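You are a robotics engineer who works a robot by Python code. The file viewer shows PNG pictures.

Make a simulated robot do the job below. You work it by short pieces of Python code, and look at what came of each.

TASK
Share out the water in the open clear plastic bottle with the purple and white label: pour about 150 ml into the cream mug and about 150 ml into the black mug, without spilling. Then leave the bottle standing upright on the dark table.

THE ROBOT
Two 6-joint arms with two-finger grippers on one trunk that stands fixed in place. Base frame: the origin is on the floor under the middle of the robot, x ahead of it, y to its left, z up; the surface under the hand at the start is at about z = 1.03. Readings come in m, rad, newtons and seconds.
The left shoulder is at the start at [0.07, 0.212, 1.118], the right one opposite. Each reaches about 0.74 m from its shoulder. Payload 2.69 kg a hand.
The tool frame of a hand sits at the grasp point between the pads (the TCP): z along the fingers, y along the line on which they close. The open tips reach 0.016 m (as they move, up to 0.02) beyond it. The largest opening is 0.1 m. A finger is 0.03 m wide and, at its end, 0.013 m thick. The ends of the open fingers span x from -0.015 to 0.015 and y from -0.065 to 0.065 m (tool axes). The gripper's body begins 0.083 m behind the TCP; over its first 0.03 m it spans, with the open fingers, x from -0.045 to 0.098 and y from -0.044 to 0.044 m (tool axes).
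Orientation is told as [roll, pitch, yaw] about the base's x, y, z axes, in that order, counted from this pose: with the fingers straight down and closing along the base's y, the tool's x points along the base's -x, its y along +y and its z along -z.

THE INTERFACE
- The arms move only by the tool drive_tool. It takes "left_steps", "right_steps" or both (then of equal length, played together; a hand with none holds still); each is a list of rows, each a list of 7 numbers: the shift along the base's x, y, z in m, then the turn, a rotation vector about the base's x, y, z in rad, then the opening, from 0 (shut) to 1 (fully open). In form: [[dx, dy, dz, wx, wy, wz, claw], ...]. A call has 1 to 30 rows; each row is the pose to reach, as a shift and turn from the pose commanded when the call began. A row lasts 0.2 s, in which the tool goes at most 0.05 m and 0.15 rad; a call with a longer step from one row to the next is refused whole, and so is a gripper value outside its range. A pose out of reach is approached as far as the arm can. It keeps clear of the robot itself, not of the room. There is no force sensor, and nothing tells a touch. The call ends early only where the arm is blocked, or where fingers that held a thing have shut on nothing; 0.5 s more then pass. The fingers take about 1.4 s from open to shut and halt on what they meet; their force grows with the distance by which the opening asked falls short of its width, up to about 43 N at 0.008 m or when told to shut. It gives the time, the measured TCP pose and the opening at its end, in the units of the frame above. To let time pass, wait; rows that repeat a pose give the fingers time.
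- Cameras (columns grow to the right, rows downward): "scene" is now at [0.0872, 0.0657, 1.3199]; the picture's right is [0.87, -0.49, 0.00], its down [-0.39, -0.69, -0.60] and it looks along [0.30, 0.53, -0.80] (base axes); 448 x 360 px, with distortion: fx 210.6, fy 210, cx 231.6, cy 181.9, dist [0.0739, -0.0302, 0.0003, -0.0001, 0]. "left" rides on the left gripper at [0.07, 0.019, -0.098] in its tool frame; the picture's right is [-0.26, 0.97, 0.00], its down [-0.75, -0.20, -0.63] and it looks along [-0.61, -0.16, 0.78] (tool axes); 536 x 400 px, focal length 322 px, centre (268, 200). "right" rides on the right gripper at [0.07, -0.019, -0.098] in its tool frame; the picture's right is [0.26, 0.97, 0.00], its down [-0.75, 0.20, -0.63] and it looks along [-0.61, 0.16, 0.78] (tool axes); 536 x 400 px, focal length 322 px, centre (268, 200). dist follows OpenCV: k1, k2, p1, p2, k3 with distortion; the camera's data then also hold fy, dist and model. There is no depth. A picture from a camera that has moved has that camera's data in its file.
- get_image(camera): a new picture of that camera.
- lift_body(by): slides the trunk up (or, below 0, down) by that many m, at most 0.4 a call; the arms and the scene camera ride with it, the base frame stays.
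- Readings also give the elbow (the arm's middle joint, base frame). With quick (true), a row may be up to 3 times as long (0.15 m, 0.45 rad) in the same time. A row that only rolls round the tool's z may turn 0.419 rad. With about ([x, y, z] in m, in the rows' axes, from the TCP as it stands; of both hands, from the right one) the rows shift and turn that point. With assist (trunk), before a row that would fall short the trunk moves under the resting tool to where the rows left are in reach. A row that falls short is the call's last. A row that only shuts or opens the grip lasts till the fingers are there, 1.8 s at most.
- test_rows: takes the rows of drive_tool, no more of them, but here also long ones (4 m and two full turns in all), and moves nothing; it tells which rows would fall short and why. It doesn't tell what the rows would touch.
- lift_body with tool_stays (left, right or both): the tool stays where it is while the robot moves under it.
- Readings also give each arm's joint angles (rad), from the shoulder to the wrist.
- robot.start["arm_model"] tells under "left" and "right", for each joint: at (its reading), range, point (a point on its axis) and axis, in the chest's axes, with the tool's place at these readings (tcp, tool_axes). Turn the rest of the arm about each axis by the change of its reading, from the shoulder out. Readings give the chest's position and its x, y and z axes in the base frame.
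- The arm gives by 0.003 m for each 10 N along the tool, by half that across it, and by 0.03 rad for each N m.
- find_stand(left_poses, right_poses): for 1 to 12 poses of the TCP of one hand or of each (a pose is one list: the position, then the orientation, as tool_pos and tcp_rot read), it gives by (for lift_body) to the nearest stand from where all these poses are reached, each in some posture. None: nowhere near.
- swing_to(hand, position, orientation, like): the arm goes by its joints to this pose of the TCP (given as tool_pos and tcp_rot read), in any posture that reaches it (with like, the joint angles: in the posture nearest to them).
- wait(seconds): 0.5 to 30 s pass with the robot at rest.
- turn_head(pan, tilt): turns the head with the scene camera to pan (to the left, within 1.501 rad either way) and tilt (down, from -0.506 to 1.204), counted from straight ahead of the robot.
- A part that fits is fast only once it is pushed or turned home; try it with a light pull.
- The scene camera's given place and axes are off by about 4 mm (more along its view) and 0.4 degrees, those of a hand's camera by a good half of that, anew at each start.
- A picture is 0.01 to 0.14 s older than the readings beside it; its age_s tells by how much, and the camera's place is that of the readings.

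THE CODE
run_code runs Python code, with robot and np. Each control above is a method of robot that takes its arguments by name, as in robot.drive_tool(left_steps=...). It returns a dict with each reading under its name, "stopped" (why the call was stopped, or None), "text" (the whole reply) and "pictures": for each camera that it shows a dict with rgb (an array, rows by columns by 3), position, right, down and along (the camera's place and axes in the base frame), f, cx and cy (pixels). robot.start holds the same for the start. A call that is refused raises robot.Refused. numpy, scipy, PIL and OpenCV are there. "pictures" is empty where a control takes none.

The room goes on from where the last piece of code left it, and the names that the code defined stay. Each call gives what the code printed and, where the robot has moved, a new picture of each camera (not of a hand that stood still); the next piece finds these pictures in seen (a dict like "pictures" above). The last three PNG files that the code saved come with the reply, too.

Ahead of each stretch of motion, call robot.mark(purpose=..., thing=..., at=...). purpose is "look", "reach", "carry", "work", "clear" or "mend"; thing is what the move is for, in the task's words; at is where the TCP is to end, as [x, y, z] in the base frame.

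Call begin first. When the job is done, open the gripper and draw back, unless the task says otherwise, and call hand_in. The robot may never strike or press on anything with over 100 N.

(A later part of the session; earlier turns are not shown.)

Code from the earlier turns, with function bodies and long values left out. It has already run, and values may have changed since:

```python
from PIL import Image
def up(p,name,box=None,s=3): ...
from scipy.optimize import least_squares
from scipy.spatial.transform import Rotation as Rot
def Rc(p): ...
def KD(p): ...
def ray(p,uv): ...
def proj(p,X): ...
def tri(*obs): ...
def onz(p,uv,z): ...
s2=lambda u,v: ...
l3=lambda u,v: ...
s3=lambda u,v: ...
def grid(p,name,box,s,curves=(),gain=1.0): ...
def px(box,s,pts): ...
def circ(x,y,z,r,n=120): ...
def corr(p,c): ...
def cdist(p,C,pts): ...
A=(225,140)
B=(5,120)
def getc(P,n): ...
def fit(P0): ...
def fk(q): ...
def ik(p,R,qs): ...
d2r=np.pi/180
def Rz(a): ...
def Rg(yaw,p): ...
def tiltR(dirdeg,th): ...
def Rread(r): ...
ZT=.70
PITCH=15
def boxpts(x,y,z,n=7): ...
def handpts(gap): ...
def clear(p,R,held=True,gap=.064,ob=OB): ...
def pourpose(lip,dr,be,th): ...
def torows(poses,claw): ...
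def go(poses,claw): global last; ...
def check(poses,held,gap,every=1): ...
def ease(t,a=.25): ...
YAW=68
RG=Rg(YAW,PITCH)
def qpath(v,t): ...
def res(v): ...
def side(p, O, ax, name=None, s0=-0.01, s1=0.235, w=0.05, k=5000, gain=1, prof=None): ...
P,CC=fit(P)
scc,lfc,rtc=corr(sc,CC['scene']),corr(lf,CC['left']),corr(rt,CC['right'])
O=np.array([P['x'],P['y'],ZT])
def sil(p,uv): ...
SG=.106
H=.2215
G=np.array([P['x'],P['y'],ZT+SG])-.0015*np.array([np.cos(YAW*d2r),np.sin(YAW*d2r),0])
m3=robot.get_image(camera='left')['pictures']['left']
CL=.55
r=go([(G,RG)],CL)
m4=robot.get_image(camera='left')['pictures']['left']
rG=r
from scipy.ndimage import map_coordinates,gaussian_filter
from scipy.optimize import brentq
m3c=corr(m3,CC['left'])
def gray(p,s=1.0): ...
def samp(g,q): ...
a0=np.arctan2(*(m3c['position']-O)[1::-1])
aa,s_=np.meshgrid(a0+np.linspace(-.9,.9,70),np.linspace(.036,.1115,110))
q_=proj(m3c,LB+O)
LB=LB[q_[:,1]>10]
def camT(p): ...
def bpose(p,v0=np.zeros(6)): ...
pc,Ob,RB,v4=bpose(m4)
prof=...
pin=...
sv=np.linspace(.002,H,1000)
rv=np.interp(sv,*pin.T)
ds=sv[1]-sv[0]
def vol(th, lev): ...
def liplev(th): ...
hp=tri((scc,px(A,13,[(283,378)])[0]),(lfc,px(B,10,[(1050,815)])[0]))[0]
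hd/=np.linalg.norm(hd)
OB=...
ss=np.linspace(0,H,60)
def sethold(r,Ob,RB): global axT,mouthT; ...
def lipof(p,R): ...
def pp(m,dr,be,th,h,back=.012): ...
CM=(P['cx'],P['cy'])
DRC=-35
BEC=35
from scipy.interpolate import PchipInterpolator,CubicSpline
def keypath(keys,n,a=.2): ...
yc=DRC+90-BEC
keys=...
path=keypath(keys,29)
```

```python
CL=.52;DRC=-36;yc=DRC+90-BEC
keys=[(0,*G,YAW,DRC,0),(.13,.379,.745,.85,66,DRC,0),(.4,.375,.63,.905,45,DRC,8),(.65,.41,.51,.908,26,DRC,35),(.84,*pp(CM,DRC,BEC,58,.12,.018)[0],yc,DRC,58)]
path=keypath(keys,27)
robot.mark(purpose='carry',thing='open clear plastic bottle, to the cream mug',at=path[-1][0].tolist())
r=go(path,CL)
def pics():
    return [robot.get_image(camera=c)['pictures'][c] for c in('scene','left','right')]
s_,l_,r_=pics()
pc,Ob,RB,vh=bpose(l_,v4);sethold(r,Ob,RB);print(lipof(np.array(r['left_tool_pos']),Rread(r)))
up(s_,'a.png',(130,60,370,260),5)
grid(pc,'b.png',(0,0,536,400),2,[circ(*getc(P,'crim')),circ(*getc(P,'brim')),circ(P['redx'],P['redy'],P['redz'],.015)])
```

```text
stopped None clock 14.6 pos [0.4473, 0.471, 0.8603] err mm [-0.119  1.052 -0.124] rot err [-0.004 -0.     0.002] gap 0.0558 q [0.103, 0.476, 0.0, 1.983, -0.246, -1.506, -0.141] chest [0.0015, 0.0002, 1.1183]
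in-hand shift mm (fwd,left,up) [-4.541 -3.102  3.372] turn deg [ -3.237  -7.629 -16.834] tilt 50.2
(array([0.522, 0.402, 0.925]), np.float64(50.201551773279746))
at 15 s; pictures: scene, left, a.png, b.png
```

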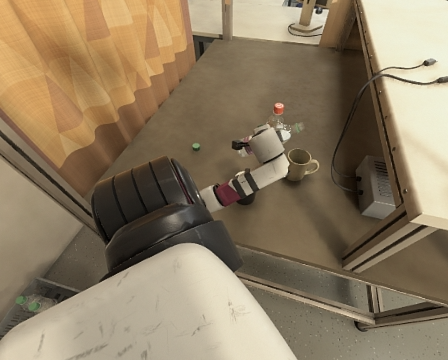

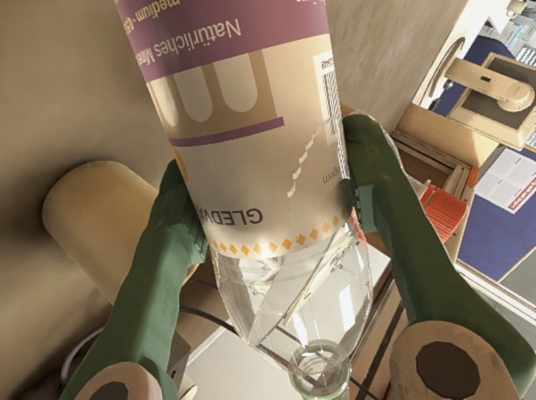

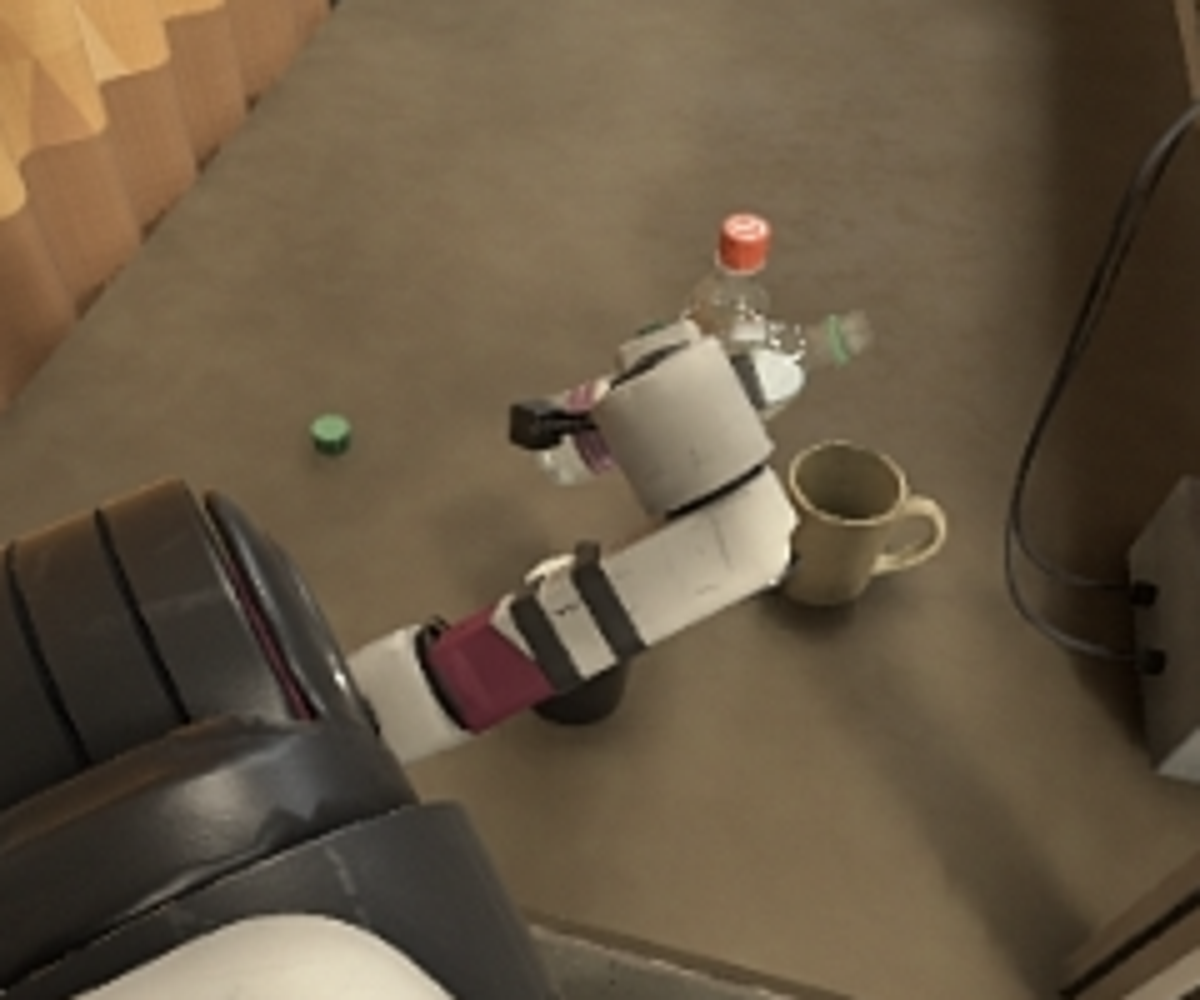

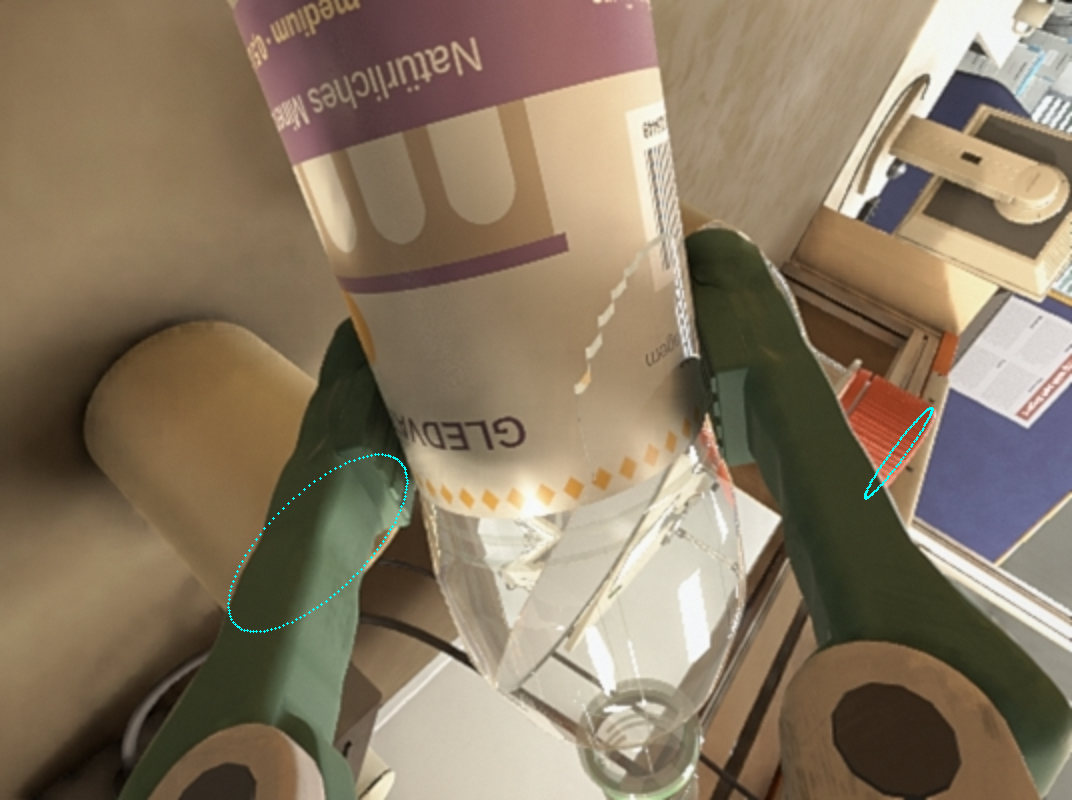

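```python
def gray(p,s=1.0):
    g=np.log(np.asarray(p['rgb']).astype(float)[...,1:].mean(2)+8)
    d=gaussian_filter(g,s)-gaussian_filter(g,s+2.5)
    return (d/np.sqrt(gaussian_filter(d*d,6)+.02**2))[...,None]
def bpose(p,v0=np.zeros(6)):
    pc=corr(p,CC['left']);piv=np.array([0,0,SG]);v=np.array(v0,float)
    for s in(1.5,.8):
        ref=samp(gray(m3,s),proj(m3c,LB+O));g=gray(p,s)
        f=lambda v:(samp(g,proj(m3c,Rot.from_rotvec(v[3:]).apply(LB-piv)+piv+v[:3]+O))-ref).ravel()
        def jac(v):
            h=np.r_[[5e-5]*3,[1e-3]*3];return np.array([(f(v+np.eye(6)[i]*h[i])-f(v-np.eye(6)[i]*h[i]))/2/h[i] for i in range(6)]).T
        o=least_squares(f,v,jac,loss='cauchy',f_scale=.3,x_scale=np.r_[[1e-3]*3,[.02]*3]);v=o.x
    Ra,ta=camT(m3c);Rb,tb=camT(pc);M=Rb@np.linalg.inv(Ra);Rv=Rot.from_rotvec(v[3:]).as_matrix()
    Ob=M@(O+piv+v[:3]-Rv@piv-ta)+tb;RB=M@Rv
    print('in-hand shift mm (fwd,left,up)',Rz(-YAW)@v[:3]*1000,'turn deg',Rz(-YAW)@v[3:]/d2r,'tilt',round(np.arccos(min(1,RB[2,2]/np.linalg.norm(RB[:,2])))/d2r,2),'rms',o.fun.std().round(3))
    return pc,Ob,RB,v
_,_,_,v4=bpose(m4,v4)
pc,Ob,RB,vh=bpose(l_,v4);sethold(r,Ob,RB);print(lipof(np.array(r['left_tool_pos']),Rread(r)))
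def wline(pc,Ob,RB,V,near=True):
    th=np.arccos(RB[2,2])/d2r;lev=brentq(lambda l:vol(th,l)-V,-.06,.25);out=[]
    ph=np.arctan2(RB[2,1],RB[2,0])
    for s in np.arange(.114,H,.0015):
        r=np.interp(s,*pin.T);u=(lev-s*RB[2,2])/np.sin(th*d2r)/r
        if abs(u)<1:
            X=[Ob+RB@np.array([r*np.cos(ph+k*np.arccos(u)),r*np.sin(ph+k*np.arccos(u)),s]) for k in(1,-1)]
            X.sort(key=lambda x:np.linalg.norm(x-pc['position']));out+=X[:1] if near else X
    return np.array(out)
def bc(Ob,RB,s,r,n=60): return circ(0,0,s,r,n)@RB.T+Ob
grid(pc,'a.png',(190,190,400,400),6,[wline(pc,Ob,RB,411,False),bc(Ob,RB,.202,.0165),bc(Ob,RB,.1128,.0305)])
l58=l_
```

```text
Traceback (most recent call last):
  File "code19", line 18, in <module>
    _,_,_,v4=bpose(m4,v4)
             ~~~~~^^^^^^^
  File "code19", line 9, in bpose
    ref=samp(gray(m3,s),proj(m3c,LB+O));g=gray(p,s)
  File "code16", line 8, in samp
    def samp(g,q): return np.stack([map_coordinates(g[...,k],[q[:,1],q[:,0]],order=1,mode='nearest') for k in range(3)],-1)
                                                    ~^^^^^^^
IndexError: index 1 is out of bounds for axis 2 with size 1
at 15 s; pictures: none, as the robot has not moved
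```

```python
def samp(g,q): return np.stack([map_coordinates(g[...,k],[q[:,1],q[:,0]],order=1,mode='nearest') for k in range(g.shape[2])],-1)
_,_,_,v4=bpose(m4,v4)
pc,Ob,RB,vh=bpose(l_,v4);sethold(r,Ob,RB);print(lipof(np.array(r['left_tool_pos']),Rread(r)))
def wline(pc,Ob,RB,V,near=True):
    th=np.arccos(RB[2,2])/d2r;lev=brentq(lambda l:vol(th,l)-V,-.06,.25);out=[]
    ph=np.arctan2(RB[2,1],RB[2,0])
    for s in np.arange(.114,H,.0015):
        r=np.interp(s,*pin.T);u=(lev-s*RB[2,2])/np.sin(th*d2r)/r
        if abs(u)<1:
            X=[Ob+RB@np.array([r*np.cos(ph+k*np.arccos(u)),r*np.sin(ph+k*np.arccos(u)),s]) for k in(1,-1)]
            X.sort(key=lambda x:np.linalg.norm(x-pc['position']));out+=X[:1] if near else X
    return np.array(out)
def bc(Ob,RB,s,r,n=60): return circ(0,0,s,r,n)@RB.T+Ob
grid(pc,'a.png',(190,190,400,400),6,[wline(pc,Ob,RB,411,False),bc(Ob,RB,.202,.0165),bc(Ob,RB,.1128,.0305)])
l58=l_
```

```text
in-hand shift mm (fwd,left,up) [0.272 0.621 0.697] turn deg [-0.057 -0.651 -1.34 ] tilt 0.73 rms 0.43
in-hand shift mm (fwd,left,up) [ 0.462 -0.043  0.394] turn deg [ 0.363 -0.501 -2.742] tilt 57.69 rms 0.583
(array([0.533, 0.408, 0.911]), np.float64(57.693707809789515))
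at 15 s; pictures: a.png
```

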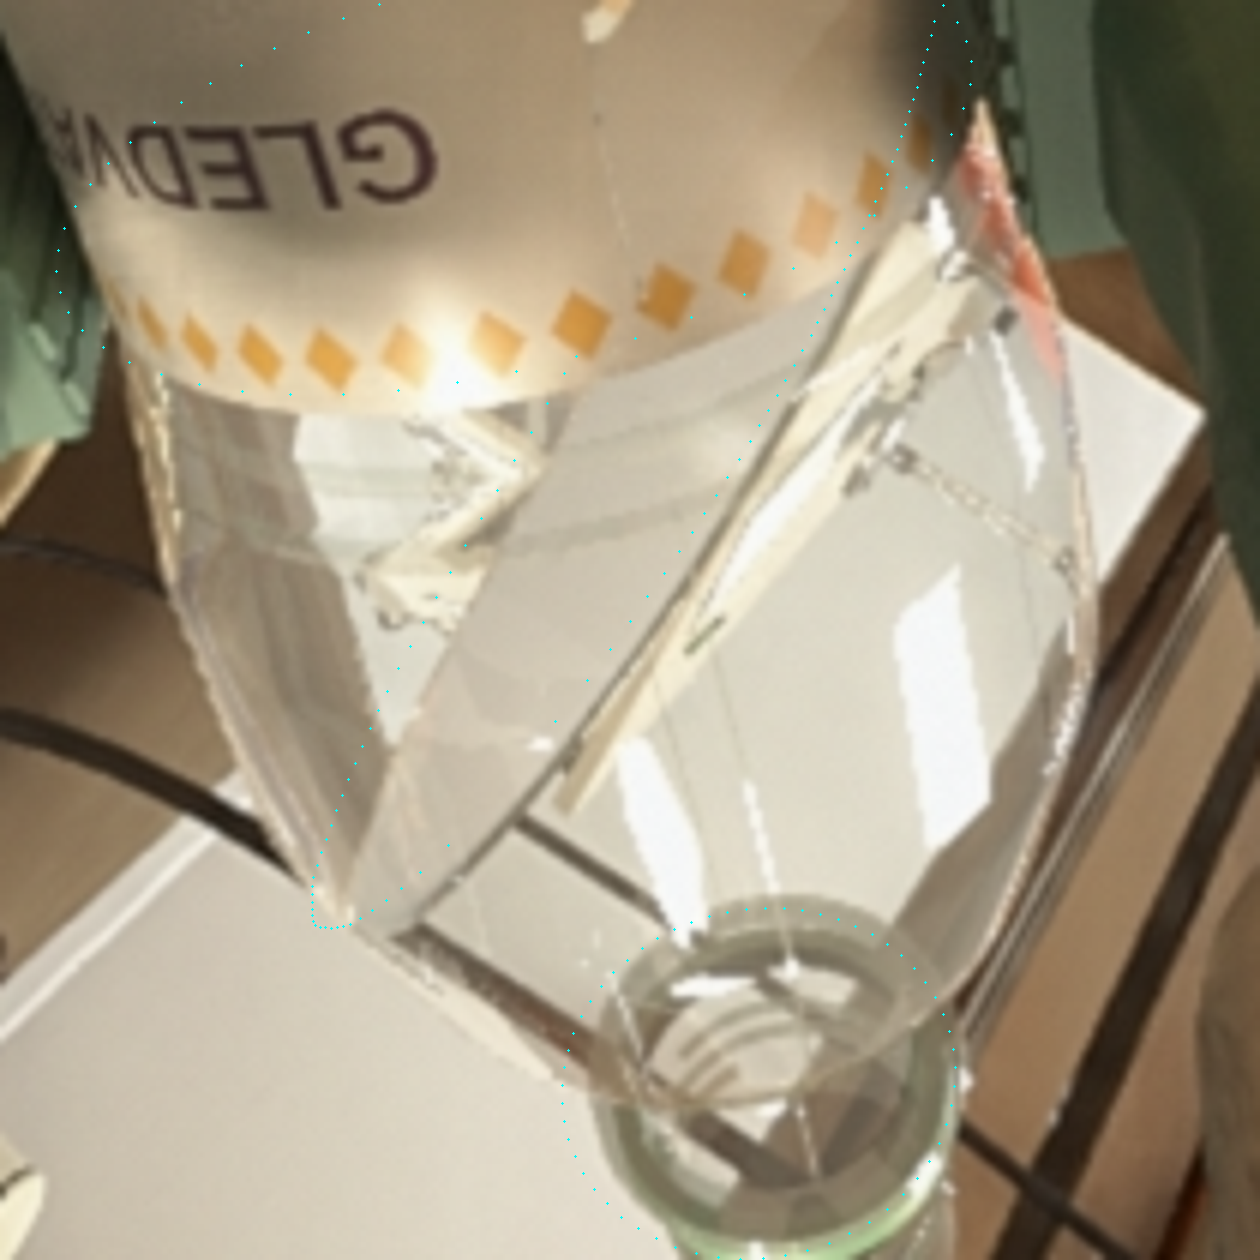

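```python
def edges(p,pc,Ob,RB,svals,w=.003):
    a=RB[:,2]/np.linalg.norm(RB[:,2]);c=pc['position']-Ob;n=c-a*(c@a);D=np.linalg.norm(n);n/=D;e=np.cross(a,n)
    g=gaussian_filter(np.asarray(p['rgb']).astype(float),(.6,.6,0));out=[]
    for s in svals:
        row=[s*1000]
        for k in(1,-1):
            rr=np.interp(s,*prof.T)+np.linspace(-w,w,61);I=0
            for d in(-.002,-.001,0,.001,.002):
                X=Ob+(s+d)*a+rr[:,None]*((rr/D)[:,None]*n+k*np.sqrt(1-(rr/D)**2)[:,None]*e);I=I+samp(g,proj(pc,X))
            gr=np.linalg.norm(np.gradient(I,axis=0),axis=1);gr=gaussian_filter(gr,2);row.append(rr[gr.argmax()]*1000)
        out.append(row)
    return np.array(out)
print(edges(m3,m3c,O,np.eye(3),[.04,.045,.05,.06,.07,.08,.09,.1,.11,.135,.145]).T)
print(edges(l58,pc,Ob,RB,[.04,.045,.05,.06,.07,.08,.09,.1,.11,.135,.145]).T)
fl=px((190,190),6,[(585,1090),(598,1020),(630,968),(690,918),(780,895),(860,912),(925,960),(963,1025),(973,1085),(600,1150),(630,1200)])
o=least_squares(lambda v:cdist(pc,circ(v[0],v[1],.2015,v[2])@RB.T+Ob,fl),[0,0,.0165],x_scale=.001);print(Rz(-YAW)[:2,:2]@o.x[:2]*1000,o.x[2],o.fun.std())
```

```text
[[ 40.     45.     50.     60.     70.     80.     90.    100.    110.    135.    145.   ]
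 [ 29.1    31.4    31.3    31.4    31.     30.7    30.6    30.4    30.5    31.05   35.517]
 [ 32.7    31.7    31.3    31.1    31.     30.8    30.7    30.5    30.3    32.75   32.417]]
[[ 40.     45.     50.     60.     70.     80.     90.    100.    110.    135.    145.   ]
 [ 29.4    29.3    29.2    29.1    28.9    28.7    28.5    28.2    28.1    30.75   30.717]
 [ 33.3    32.6    32.     31.8    28.     31.6    31.4    31.2    32.2    33.55   33.517]]
[0.261 1.699] 0.01630636060979081 0.5742788598815257
at 15 s; pictures: none, as the robot has not moved
```

```python
prof=np.array([(0,.024),(.005,.029),(.012,.032),(.025,.0325),(.032,.0314),(.055,.0312),(.09,.0305),(.118,.0302),(.132,.0321),(.15,.0325),(.16,.031),(.17,.0272),(.178,.0225),(.188,.0132),(.2015,.0128),(.202,.0165),(.206,.015),(.207,.013),(.2215,.0127)])
pin=np.array([(.002,.020),(.006,.028),(.012,.0315),(.025,.0320),(.032,.0309),(.055,.0306),(.09,.0299),(.118,.0297),(.132,.0317),(.15,.0321),(.16,.0306),(.17,.0268),(.178,.022),(.188,.0125),(.2,.011),(.2215,.011)]);rv=np.interp(sv,*pin.T)
LB[:,:2]*=(np.interp(LB[:,2],*prof.T)/np.linalg.norm(LB[:,:2],axis=1))[:,None]
V0=vol(0,.1446);print('V0',V0,vol(0,.23))
def bpose(p,v0=np.zeros(6)):
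    pc=corr(p,CC['left']);piv=np.array([0,0,SG]);v=np.array(v0,float)[:5]
    for s in(1.5,.8):
        ref=samp(gray(m3,s),proj(m3c,LB+O));g=gray(p,s)
        f=lambda v:(samp(g,proj(m3c,Rot.from_rotvec([*v[3:],0]).apply(LB-piv)+piv+v[:3]+O))-ref).ravel()
        def jac(v):
            h=np.r_[[5e-5]*3,[1e-3]*2];return np.array([(f(v+np.eye(5)[i]*h[i])-f(v-np.eye(5)[i]*h[i]))/2/h[i] for i in range(5)]).T
        o=least_squares(f,v,jac,loss='cauchy',f_scale=.3,x_scale=np.r_[[1e-3]*3,[.02]*2]);v=o.x
    v=np.r_[v,0]
    Ra,ta=camT(m3c);Rb,tb=camT(pc);M=Rb@np.linalg.inv(Ra);Rv=Rot.from_rotvec(v[3:]).as_matrix()
    Ob=M@(O+piv+v[:3]-Rv@piv-ta)+tb;RB=M@Rv
    print('in-hand shift mm (fwd,left,up)',Rz(-YAW)@v[:3]*1000,'turn deg',Rz(-YAW)@v[3:]/d2r,'tilt',round(np.arccos(min(1,RB[2,2]/np.linalg.norm(RB[:,2])))/d2r,2),'rms',o.fun.std().round(3))
    return pc,Ob,RB,v
v4=np.r_[Rz(YAW)@[.0003,.0014,.0006],0,0,0]
_,_,_,v4=bpose(m4,v4)
pc,Ob,RB,vh=bpose(l58,v4);sethold(r,Ob,RB);print(lipof(np.array(r['left_tool_pos']),Rread(r)))
print(edges(l58,pc,Ob,RB,[.04,.045,.05,.06,.07,.08,.09,.1,.11,.135,.145]).T)
def volpts(pc,Ob,RB,uvs):
    th=np.arccos(RB[2,2])/d2r
    for uv in uvs:
        o,d=ray(pc,uv);t=np.arange(.05,.25,.00005);X=(o+t[:,None]*d-Ob)@RB
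        ins=np.where(np.hypot(X[:,0],X[:,1])<np.interp(X[:,2],*pin.T))[0]
        if len(ins)==0: print('miss');continue
        print('  near s %.3f V %.0f head %.1f | far s %.3f V %.0f head %.1f'%tuple(k for i in(ins[0],ins[-1]) for k in(X[i,2],vol(th,(RB@X[i])[2]),1000*((RB@X[i])[2]-liplev(th)))))
volpts(pc,Ob,RB,px((190,190),6,[(840,315),(790,410),(730,520),(660,630),(590,730),(520,815),(455,885)]))
for V in(V0,V0-150,V0-300): print(V,brentq(lambda t:vol(t,liplev(t))-V,50,100))
```

```text
V0 415.87151507520787 527.9620285868772
in-hand shift mm (fwd,left,up) [0.534 1.171 0.826] turn deg [-0.094 -0.881  0.   ] tilt 0.96 rms 0.42
in-hand shift mm (fwd,left,up) [0.25  1.682 0.331] turn deg [ 0.308 -0.26   0.   ] tilt 57.8 rms 0.636
(array([0.534, 0.41 , 0.912]), np.float64(57.79987838472093))
[[ 40.     45.     50.     60.     70.     80.     90.    100.    110.    135.    145.   ]
 [ 30.73   30.587  30.543  30.4    30.3    30.1    29.9    29.693  29.586  32.267  32.289]
 [ 31.73   30.887  30.343  30.1    30.     29.9    29.6    29.393  30.486  31.767  31.789]]
  near s 0.117 V 450 head -22.8 | far s 0.148 V 417 head -30.5
  near s 0.120 V 453 head -22.0 | far s 0.158 V 418 head -30.2
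  near s 0.125 V 456 head -21.4 | far s 0.168 V 421 head -29.5
  near s 0.130 V 456 head -21.2 | far s 0.175 V 423 head -29.1
  near s 0.136 V 455 head -21.5 | far s 0.180 V 424 head -28.8
  near s 0.141 V 452 head -22.4 | far s 0.181 V 424 head -28.9
  near s 0.147 V 447 head -23.6 | far s 0.178 V 424 head -28.9
415.87151507520787 77.82723749021616
265.87151507520787 84.80932281515325
115.87151507520787 91.05643297108352
at 15 s; pictures: none, as the robot has not moved
```

```python
hth=PchipInterpolator([50,58,66,72,77,82,85,93],[.16,.119,.078,.052,.036,.029,.027,.022])
bth=lambda t:np.interp(t,[58,76],[.018,.008])
ths=list(PchipInterpolator([0,1,3,8,11,14,29,30],[58,58.5,61.5,73,76.8,78.6,83.9,84.1])(np.arange(1,31)))
path=[pp(CM,DRC,BEC,t,float(hth(t)),bth(t)) for t in ths]
check(path,True,.058,4)
robot.mark(purpose='work',thing='pour about 150 ml of water into the cream mug',at=path[-1][0].tolist())
r=go(path,CL)
def look(m='c'):
    global s_,l_,r_,pc,Ob,RB,vh
    s_,l_,r_=pics()
    pc,Ob,RB,vh=bpose(l_,vh)
    a=np.array(Image.fromarray(s_['rgb']).crop((215,125,335,215)).resize((960,720),Image.BICUBIC));b=np.array(Image.fromarray(r_['rgb']).crop((466,60,536,150)).resize((560,720),Image.BICUBIC))
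    Image.fromarray(np.clip(np.hstack([a,b])*1.3,0,255).astype(np.uint8)).save('a.png')
    grid(pc,'b.png',(190,190,400,400),6)
look()
```

```text
0 [0.446 0.47  0.859] step 0.002 0.009 [ 0.102  0.471  1.978 -0.253 -1.507 -0.152] 0.0 {'fing': (28, 'red'), 'body': (48, 'black'), 'bot': (27, 'red')}
4 [0.445 0.471 0.835] step 0.007 0.043 [ 0.12   0.394  1.867 -0.367 -1.478 -0.252] 0.0 {'fing': (26, 'red'), 'body': (34, 'black'), 'bot': (25, 'h2')}
8 [0.445 0.471 0.817] step 0.002 0.026 [ 0.154  0.329  1.746 -0.487 -1.463 -0.343] 0.0 {'fing': (24, 'red'), 'body': (27, 'black'), 'bot': (21, 'cream')}
12 [0.445 0.471 0.815] step 0.0 0.01 [ 0.171  0.313  1.71  -0.529 -1.475 -0.384] 0.0 {'fing': (23, 'red'), 'body': (30, 'black'), 'bot': (17, 'cream')}
16 [0.445 0.471 0.816] step 0.0 0.008 [ 0.181  0.307  1.697 -0.549 -1.486 -0.407] 0.0 {'fing': (22, 'red'), 'body': (34, 'black'), 'bot': (17, 'cream')}
20 [0.445 0.471 0.818] step 0.0 0.006 [ 0.19   0.303  1.687 -0.565 -1.497 -0.428] 0.0 {'fing': (22, 'red'), 'body': (37, 'black'), 'bot': (17, 'cream')}
24 [0.445 0.471 0.819] step 0.0 0.005 [ 0.198  0.299  1.679 -0.578 -1.506 -0.446] 0.0 {'fing': (22, 'red'), 'body': (39, 'black'), 'bot': (17, 'cream')}
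28 [0.445 0.471 0.821] step 0.0 0.004 [ 0.205  0.297  1.673 -0.589 -1.515 -0.46 ] 0.0 {'fing': (22, 'red'), 'body': (41, 'black'), 'bot': (17, 'cream')}
29 [0.445 0.471 0.821] step 0.0 0.003 [ 0.206  0.296  1.672 -0.591 -1.516 -0.463] 0.0 {'fing': (22, 'red'), 'body': (42, 'black'), 'bot': (17, 'cream')}
stopped None clock 20.9 pos [0.4445, 0.4711, 0.8223] err mm [-0.249  0.179  1.016] rot err [ 0.004 -0.002  0.   ] gap 0.0558 q [0.202, 0.295, 0.0, 1.677, -0.597, -1.517, -0.464] chest [0.0015, 0.0001, 1.1183]
in-hand shift mm (fwd,left,up) [0.096 1.743 0.396] turn deg [ 0.249 -0.41   0.   ] tilt 84.03 rms 0.594
at 21 s; pictures: scene, left, a.png, b.png
```

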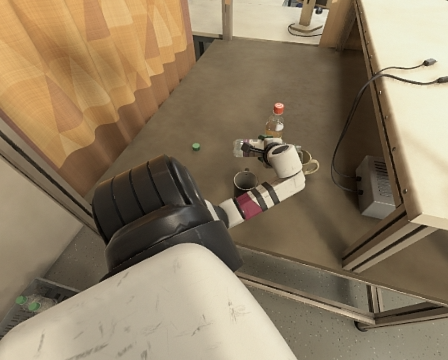

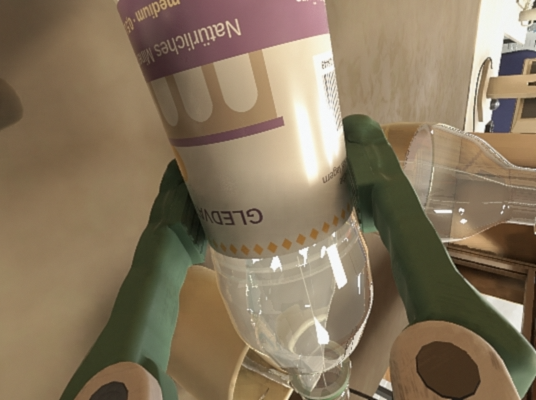

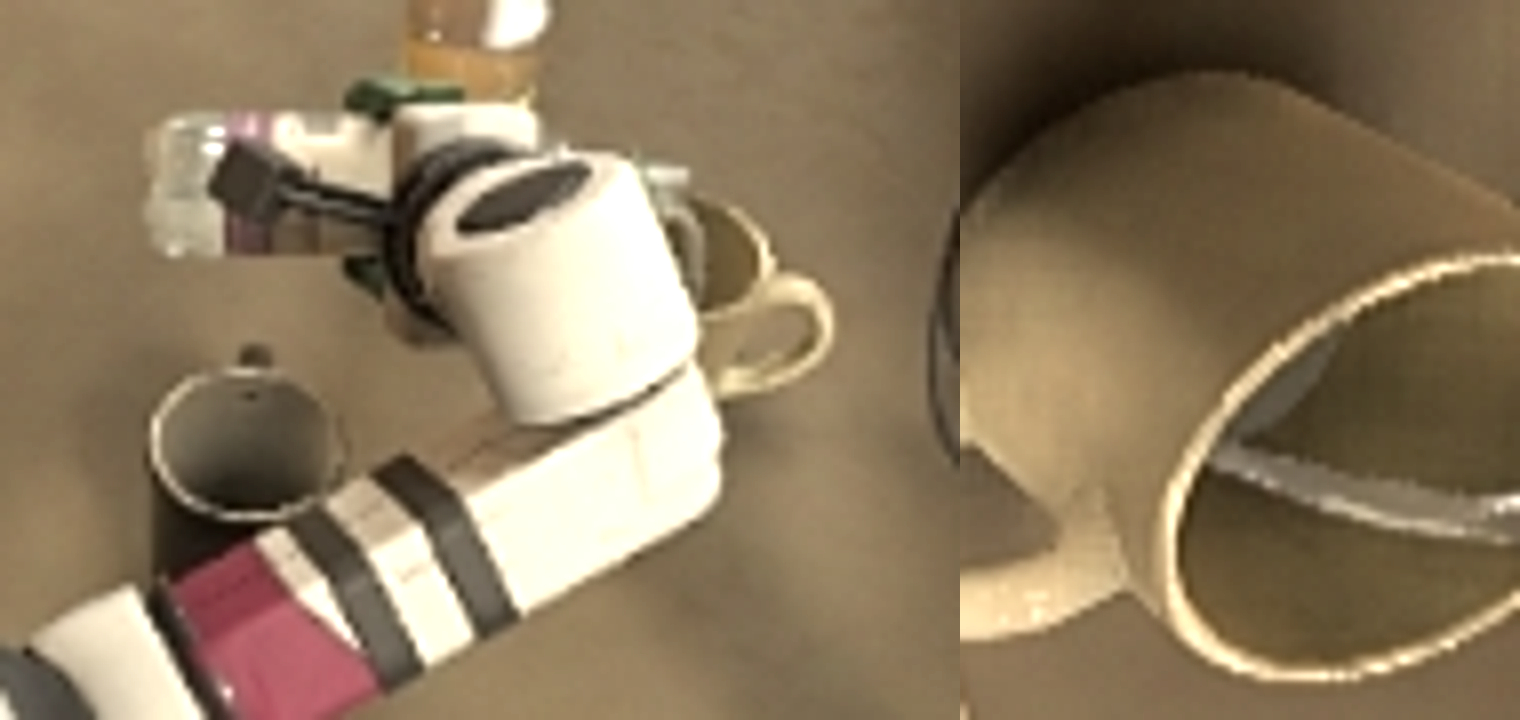

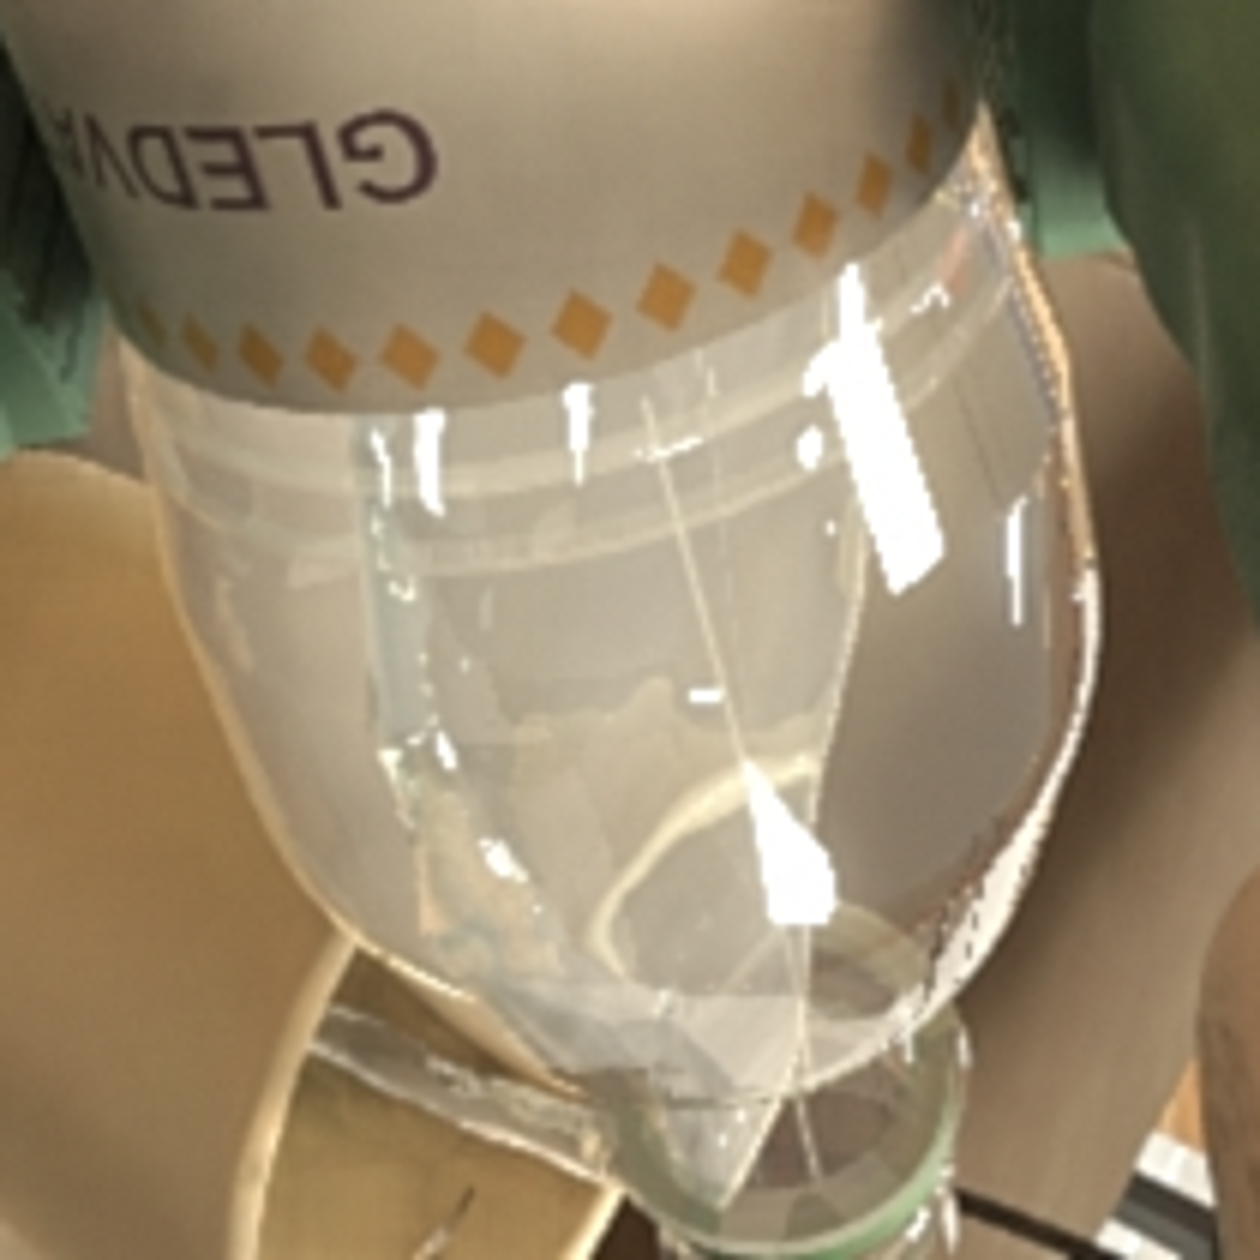

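```python
old=(pc,Ob,RB,r_)
look();print(robot.get_image(camera='right')['text'][:200])
def depthpts(p,m,rin,uvs):
    out=[]
    for uv in uvs:
        o,d=ray(p,uv);a=d[:2]@d[:2];b=(o[:2]-m)@d[:2];c=(o[:2]-m)@(o[:2]-m)-rin**2
        t=(-b+np.sqrt(max(0,b*b-a*c)))/a;out.append((o+t*d)[2])
    return np.array(out)
print(depthpts(corr(old[3],CC['right']),np.array(CM),.0355,px((466,60),8,[(378,340),(355,378),(325,415),(290,443)])))
volpts(*old[:3],px((190,190),6,[(355,430),(362,560),(372,700),(390,790),(868,540),(850,650),(825,750),(805,980)]))
```

```text
in-hand shift mm (fwd,left,up) [0.122 1.743 0.385] turn deg [ 0.265 -0.371  0.   ] tilt 84.03 rms 0.608
taken
[0.718 0.719 0.721 0.722]
  near s 0.116 V 380 head 8.5 | far s 0.147 V 26 head -28.5
  near s 0.124 V 374 head 8.0 | far s 0.157 V 37 head -26.5
  near s 0.133 V 371 head 7.7 | far s 0.166 V 68 head -22.0
  near s 0.140 V 370 head 7.6 | far s 0.171 V 102 head -17.9
  near s 0.130 V 524 head 30.0 | far s 0.168 V 349 head 5.7
  near s 0.135 V 524 head 29.8 | far s 0.177 V 349 head 5.7
  near s 0.141 V 522 head 29.0 | far s 0.183 V 350 head 5.8
  near s 0.158 V 519 head 27.5 | far s 0.205 V 346 head 5.5
at 25 s; pictures: a.png, b.png
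```

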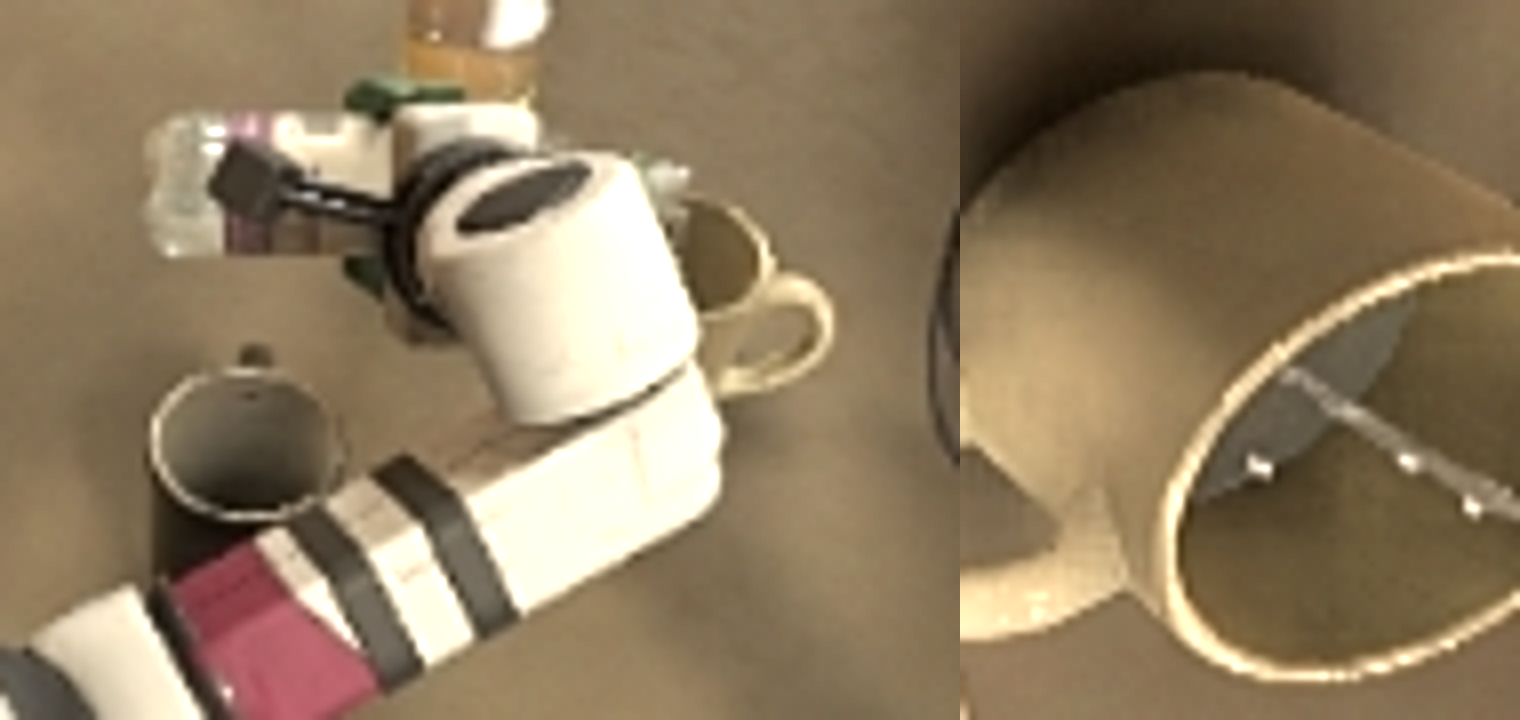

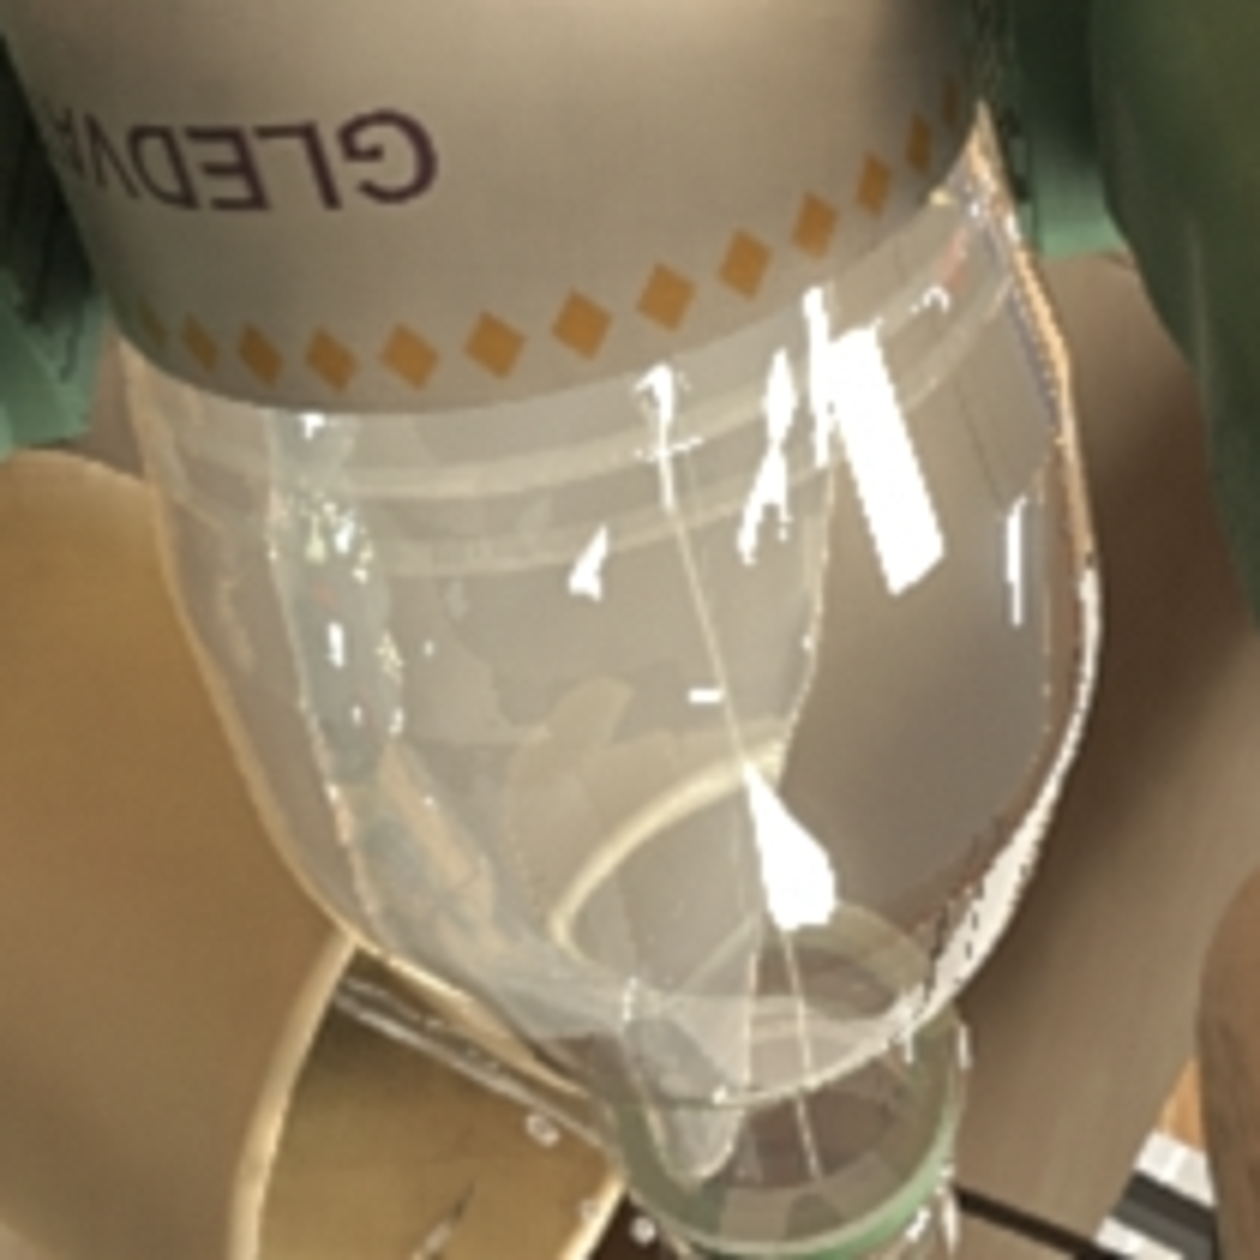

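```python
old=(pc,Ob,RB,r_)
look()
print(depthpts(corr(old[3],CC['right']),np.array(CM),.0355,px((466,60),8,[(448,305),(435,350),(410,387),(365,435),(330,462),(260,495)])))
volpts(*old[:3],px((190,190),6,[(268,430),(273,560),(305,700),(345,830),(830,520),(812,650),(783,750),(753,980)]))
```

```text
in-hand shift mm (fwd,left,up) [0.087 1.757 0.418] turn deg [ 0.247 -0.421  0.   ] tilt 83.98 rms 0.611
[0.73  0.732 0.732 0.733 0.733 0.732]
  near s 0.116 V 315 head 2.7 | far s 0.141 V 25 head -28.7
  near s 0.125 V 302 head 1.5 | far s 0.151 V 36 head -26.8
  near s 0.135 V 311 head 2.3 | far s 0.161 V 65 head -22.3
  near s 0.145 V 319 head 3.0 | far s 0.168 V 124 head -15.5
  near s 0.127 V 522 head 28.7 | far s 0.167 V 307 head 2.0
  near s 0.134 V 521 head 28.5 | far s 0.177 V 311 head 2.3
  near s 0.140 V 519 head 27.5 | far s 0.184 V 310 head 2.2
  near s 0.157 V 513 head 25.4 | far s 0.204 V 303 head 1.6
at 29 s; pictures: a.png, b.png
```

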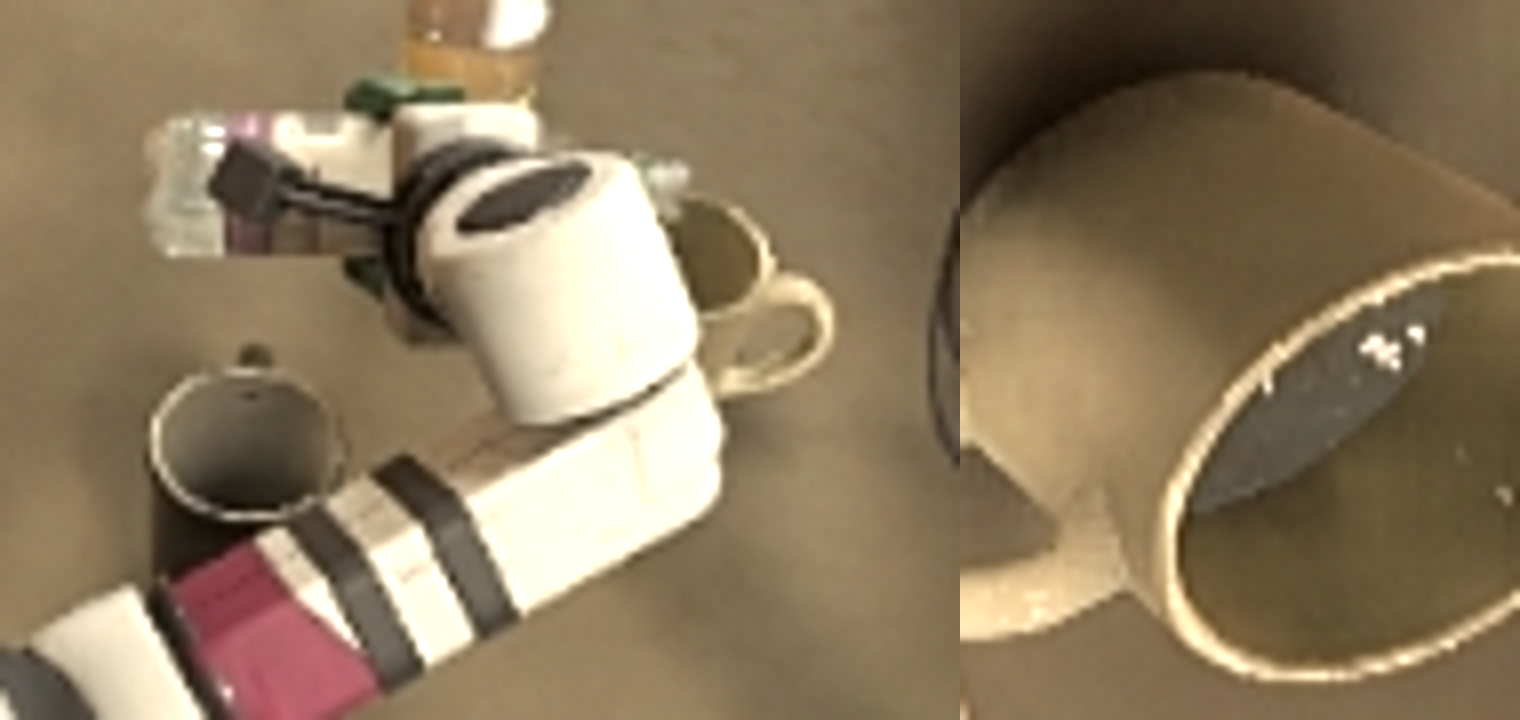

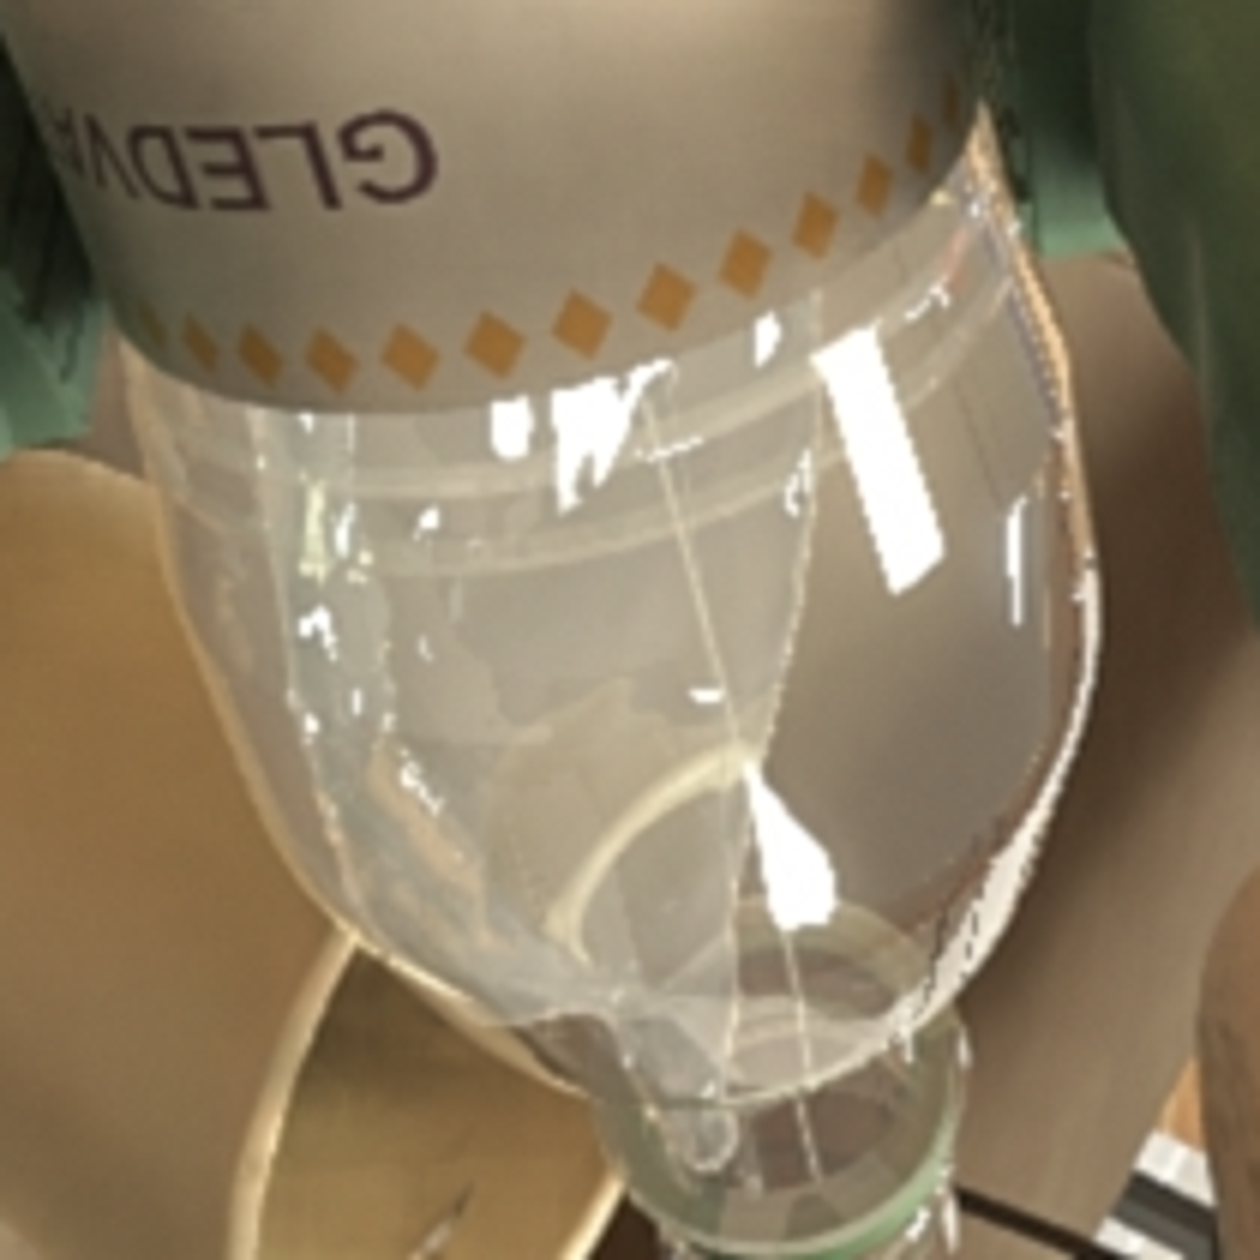

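```python
old=(pc,Ob,RB,r_)
print(depthpts(corr(old[3],CC['right']),np.array(CM),.0355,px((466,60),8,[(482,300),(468,355),(430,410),(385,450),(330,485),(260,512)])))
volpts(*old[:3],px((190,190),6,[(250,430),(272,560),(290,700),(325,830),(812,520),(790,650),(765,750),(735,980)]))
path=[pp(CM,DRC,BEC,t,float(hth(t)),bth(t)) for t in(84.5,85.1,85.6)]
robot.mark(purpose='work',thing='pour about 150 ml of water into the cream mug',at=path[-1][0].tolist())
r=go(path,CL)
r=robot.wait(seconds=4)
look()
```

```text
[0.738 0.74  0.74  0.739 0.738 0.737]
  near s 0.117 V 299 head 1.1 | far s 0.140 V 27 head -28.5
  near s 0.125 V 301 head 1.3 | far s 0.150 V 36 head -26.8
  near s 0.135 V 295 head 0.8 | far s 0.159 V 67 head -22.2
  near s 0.146 V 296 head 0.9 | far s 0.165 V 129 head -15.0
  near s 0.127 V 520 head 28.0 | far s 0.167 V 289 head 0.2
  near s 0.134 V 520 head 27.7 | far s 0.177 V 290 head 0.3
  near s 0.140 V 517 head 26.8 | far s 0.184 V 293 head 0.6
  near s 0.156 V 510 head 24.6 | far s 0.204 V 291 head 0.4
stopped None clock 29.7 pos [0.4439, 0.47, 0.8242] err mm [-0.896 -0.885  0.78 ] rot err [-0.002 -0.001  0.001] gap 0.0558 q [0.213, 0.293, 0.0, 1.674, -0.604, -1.536, -0.489] chest [0.0014, 0.0, 1.1183]
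in-hand shift mm (fwd,left,up) [0.126 1.749 0.4  ] turn deg [ 0.255 -0.368  0.   ] tilt 85.49 rms 0.611
at 34 s; pictures: scene, a.png, b.png
```

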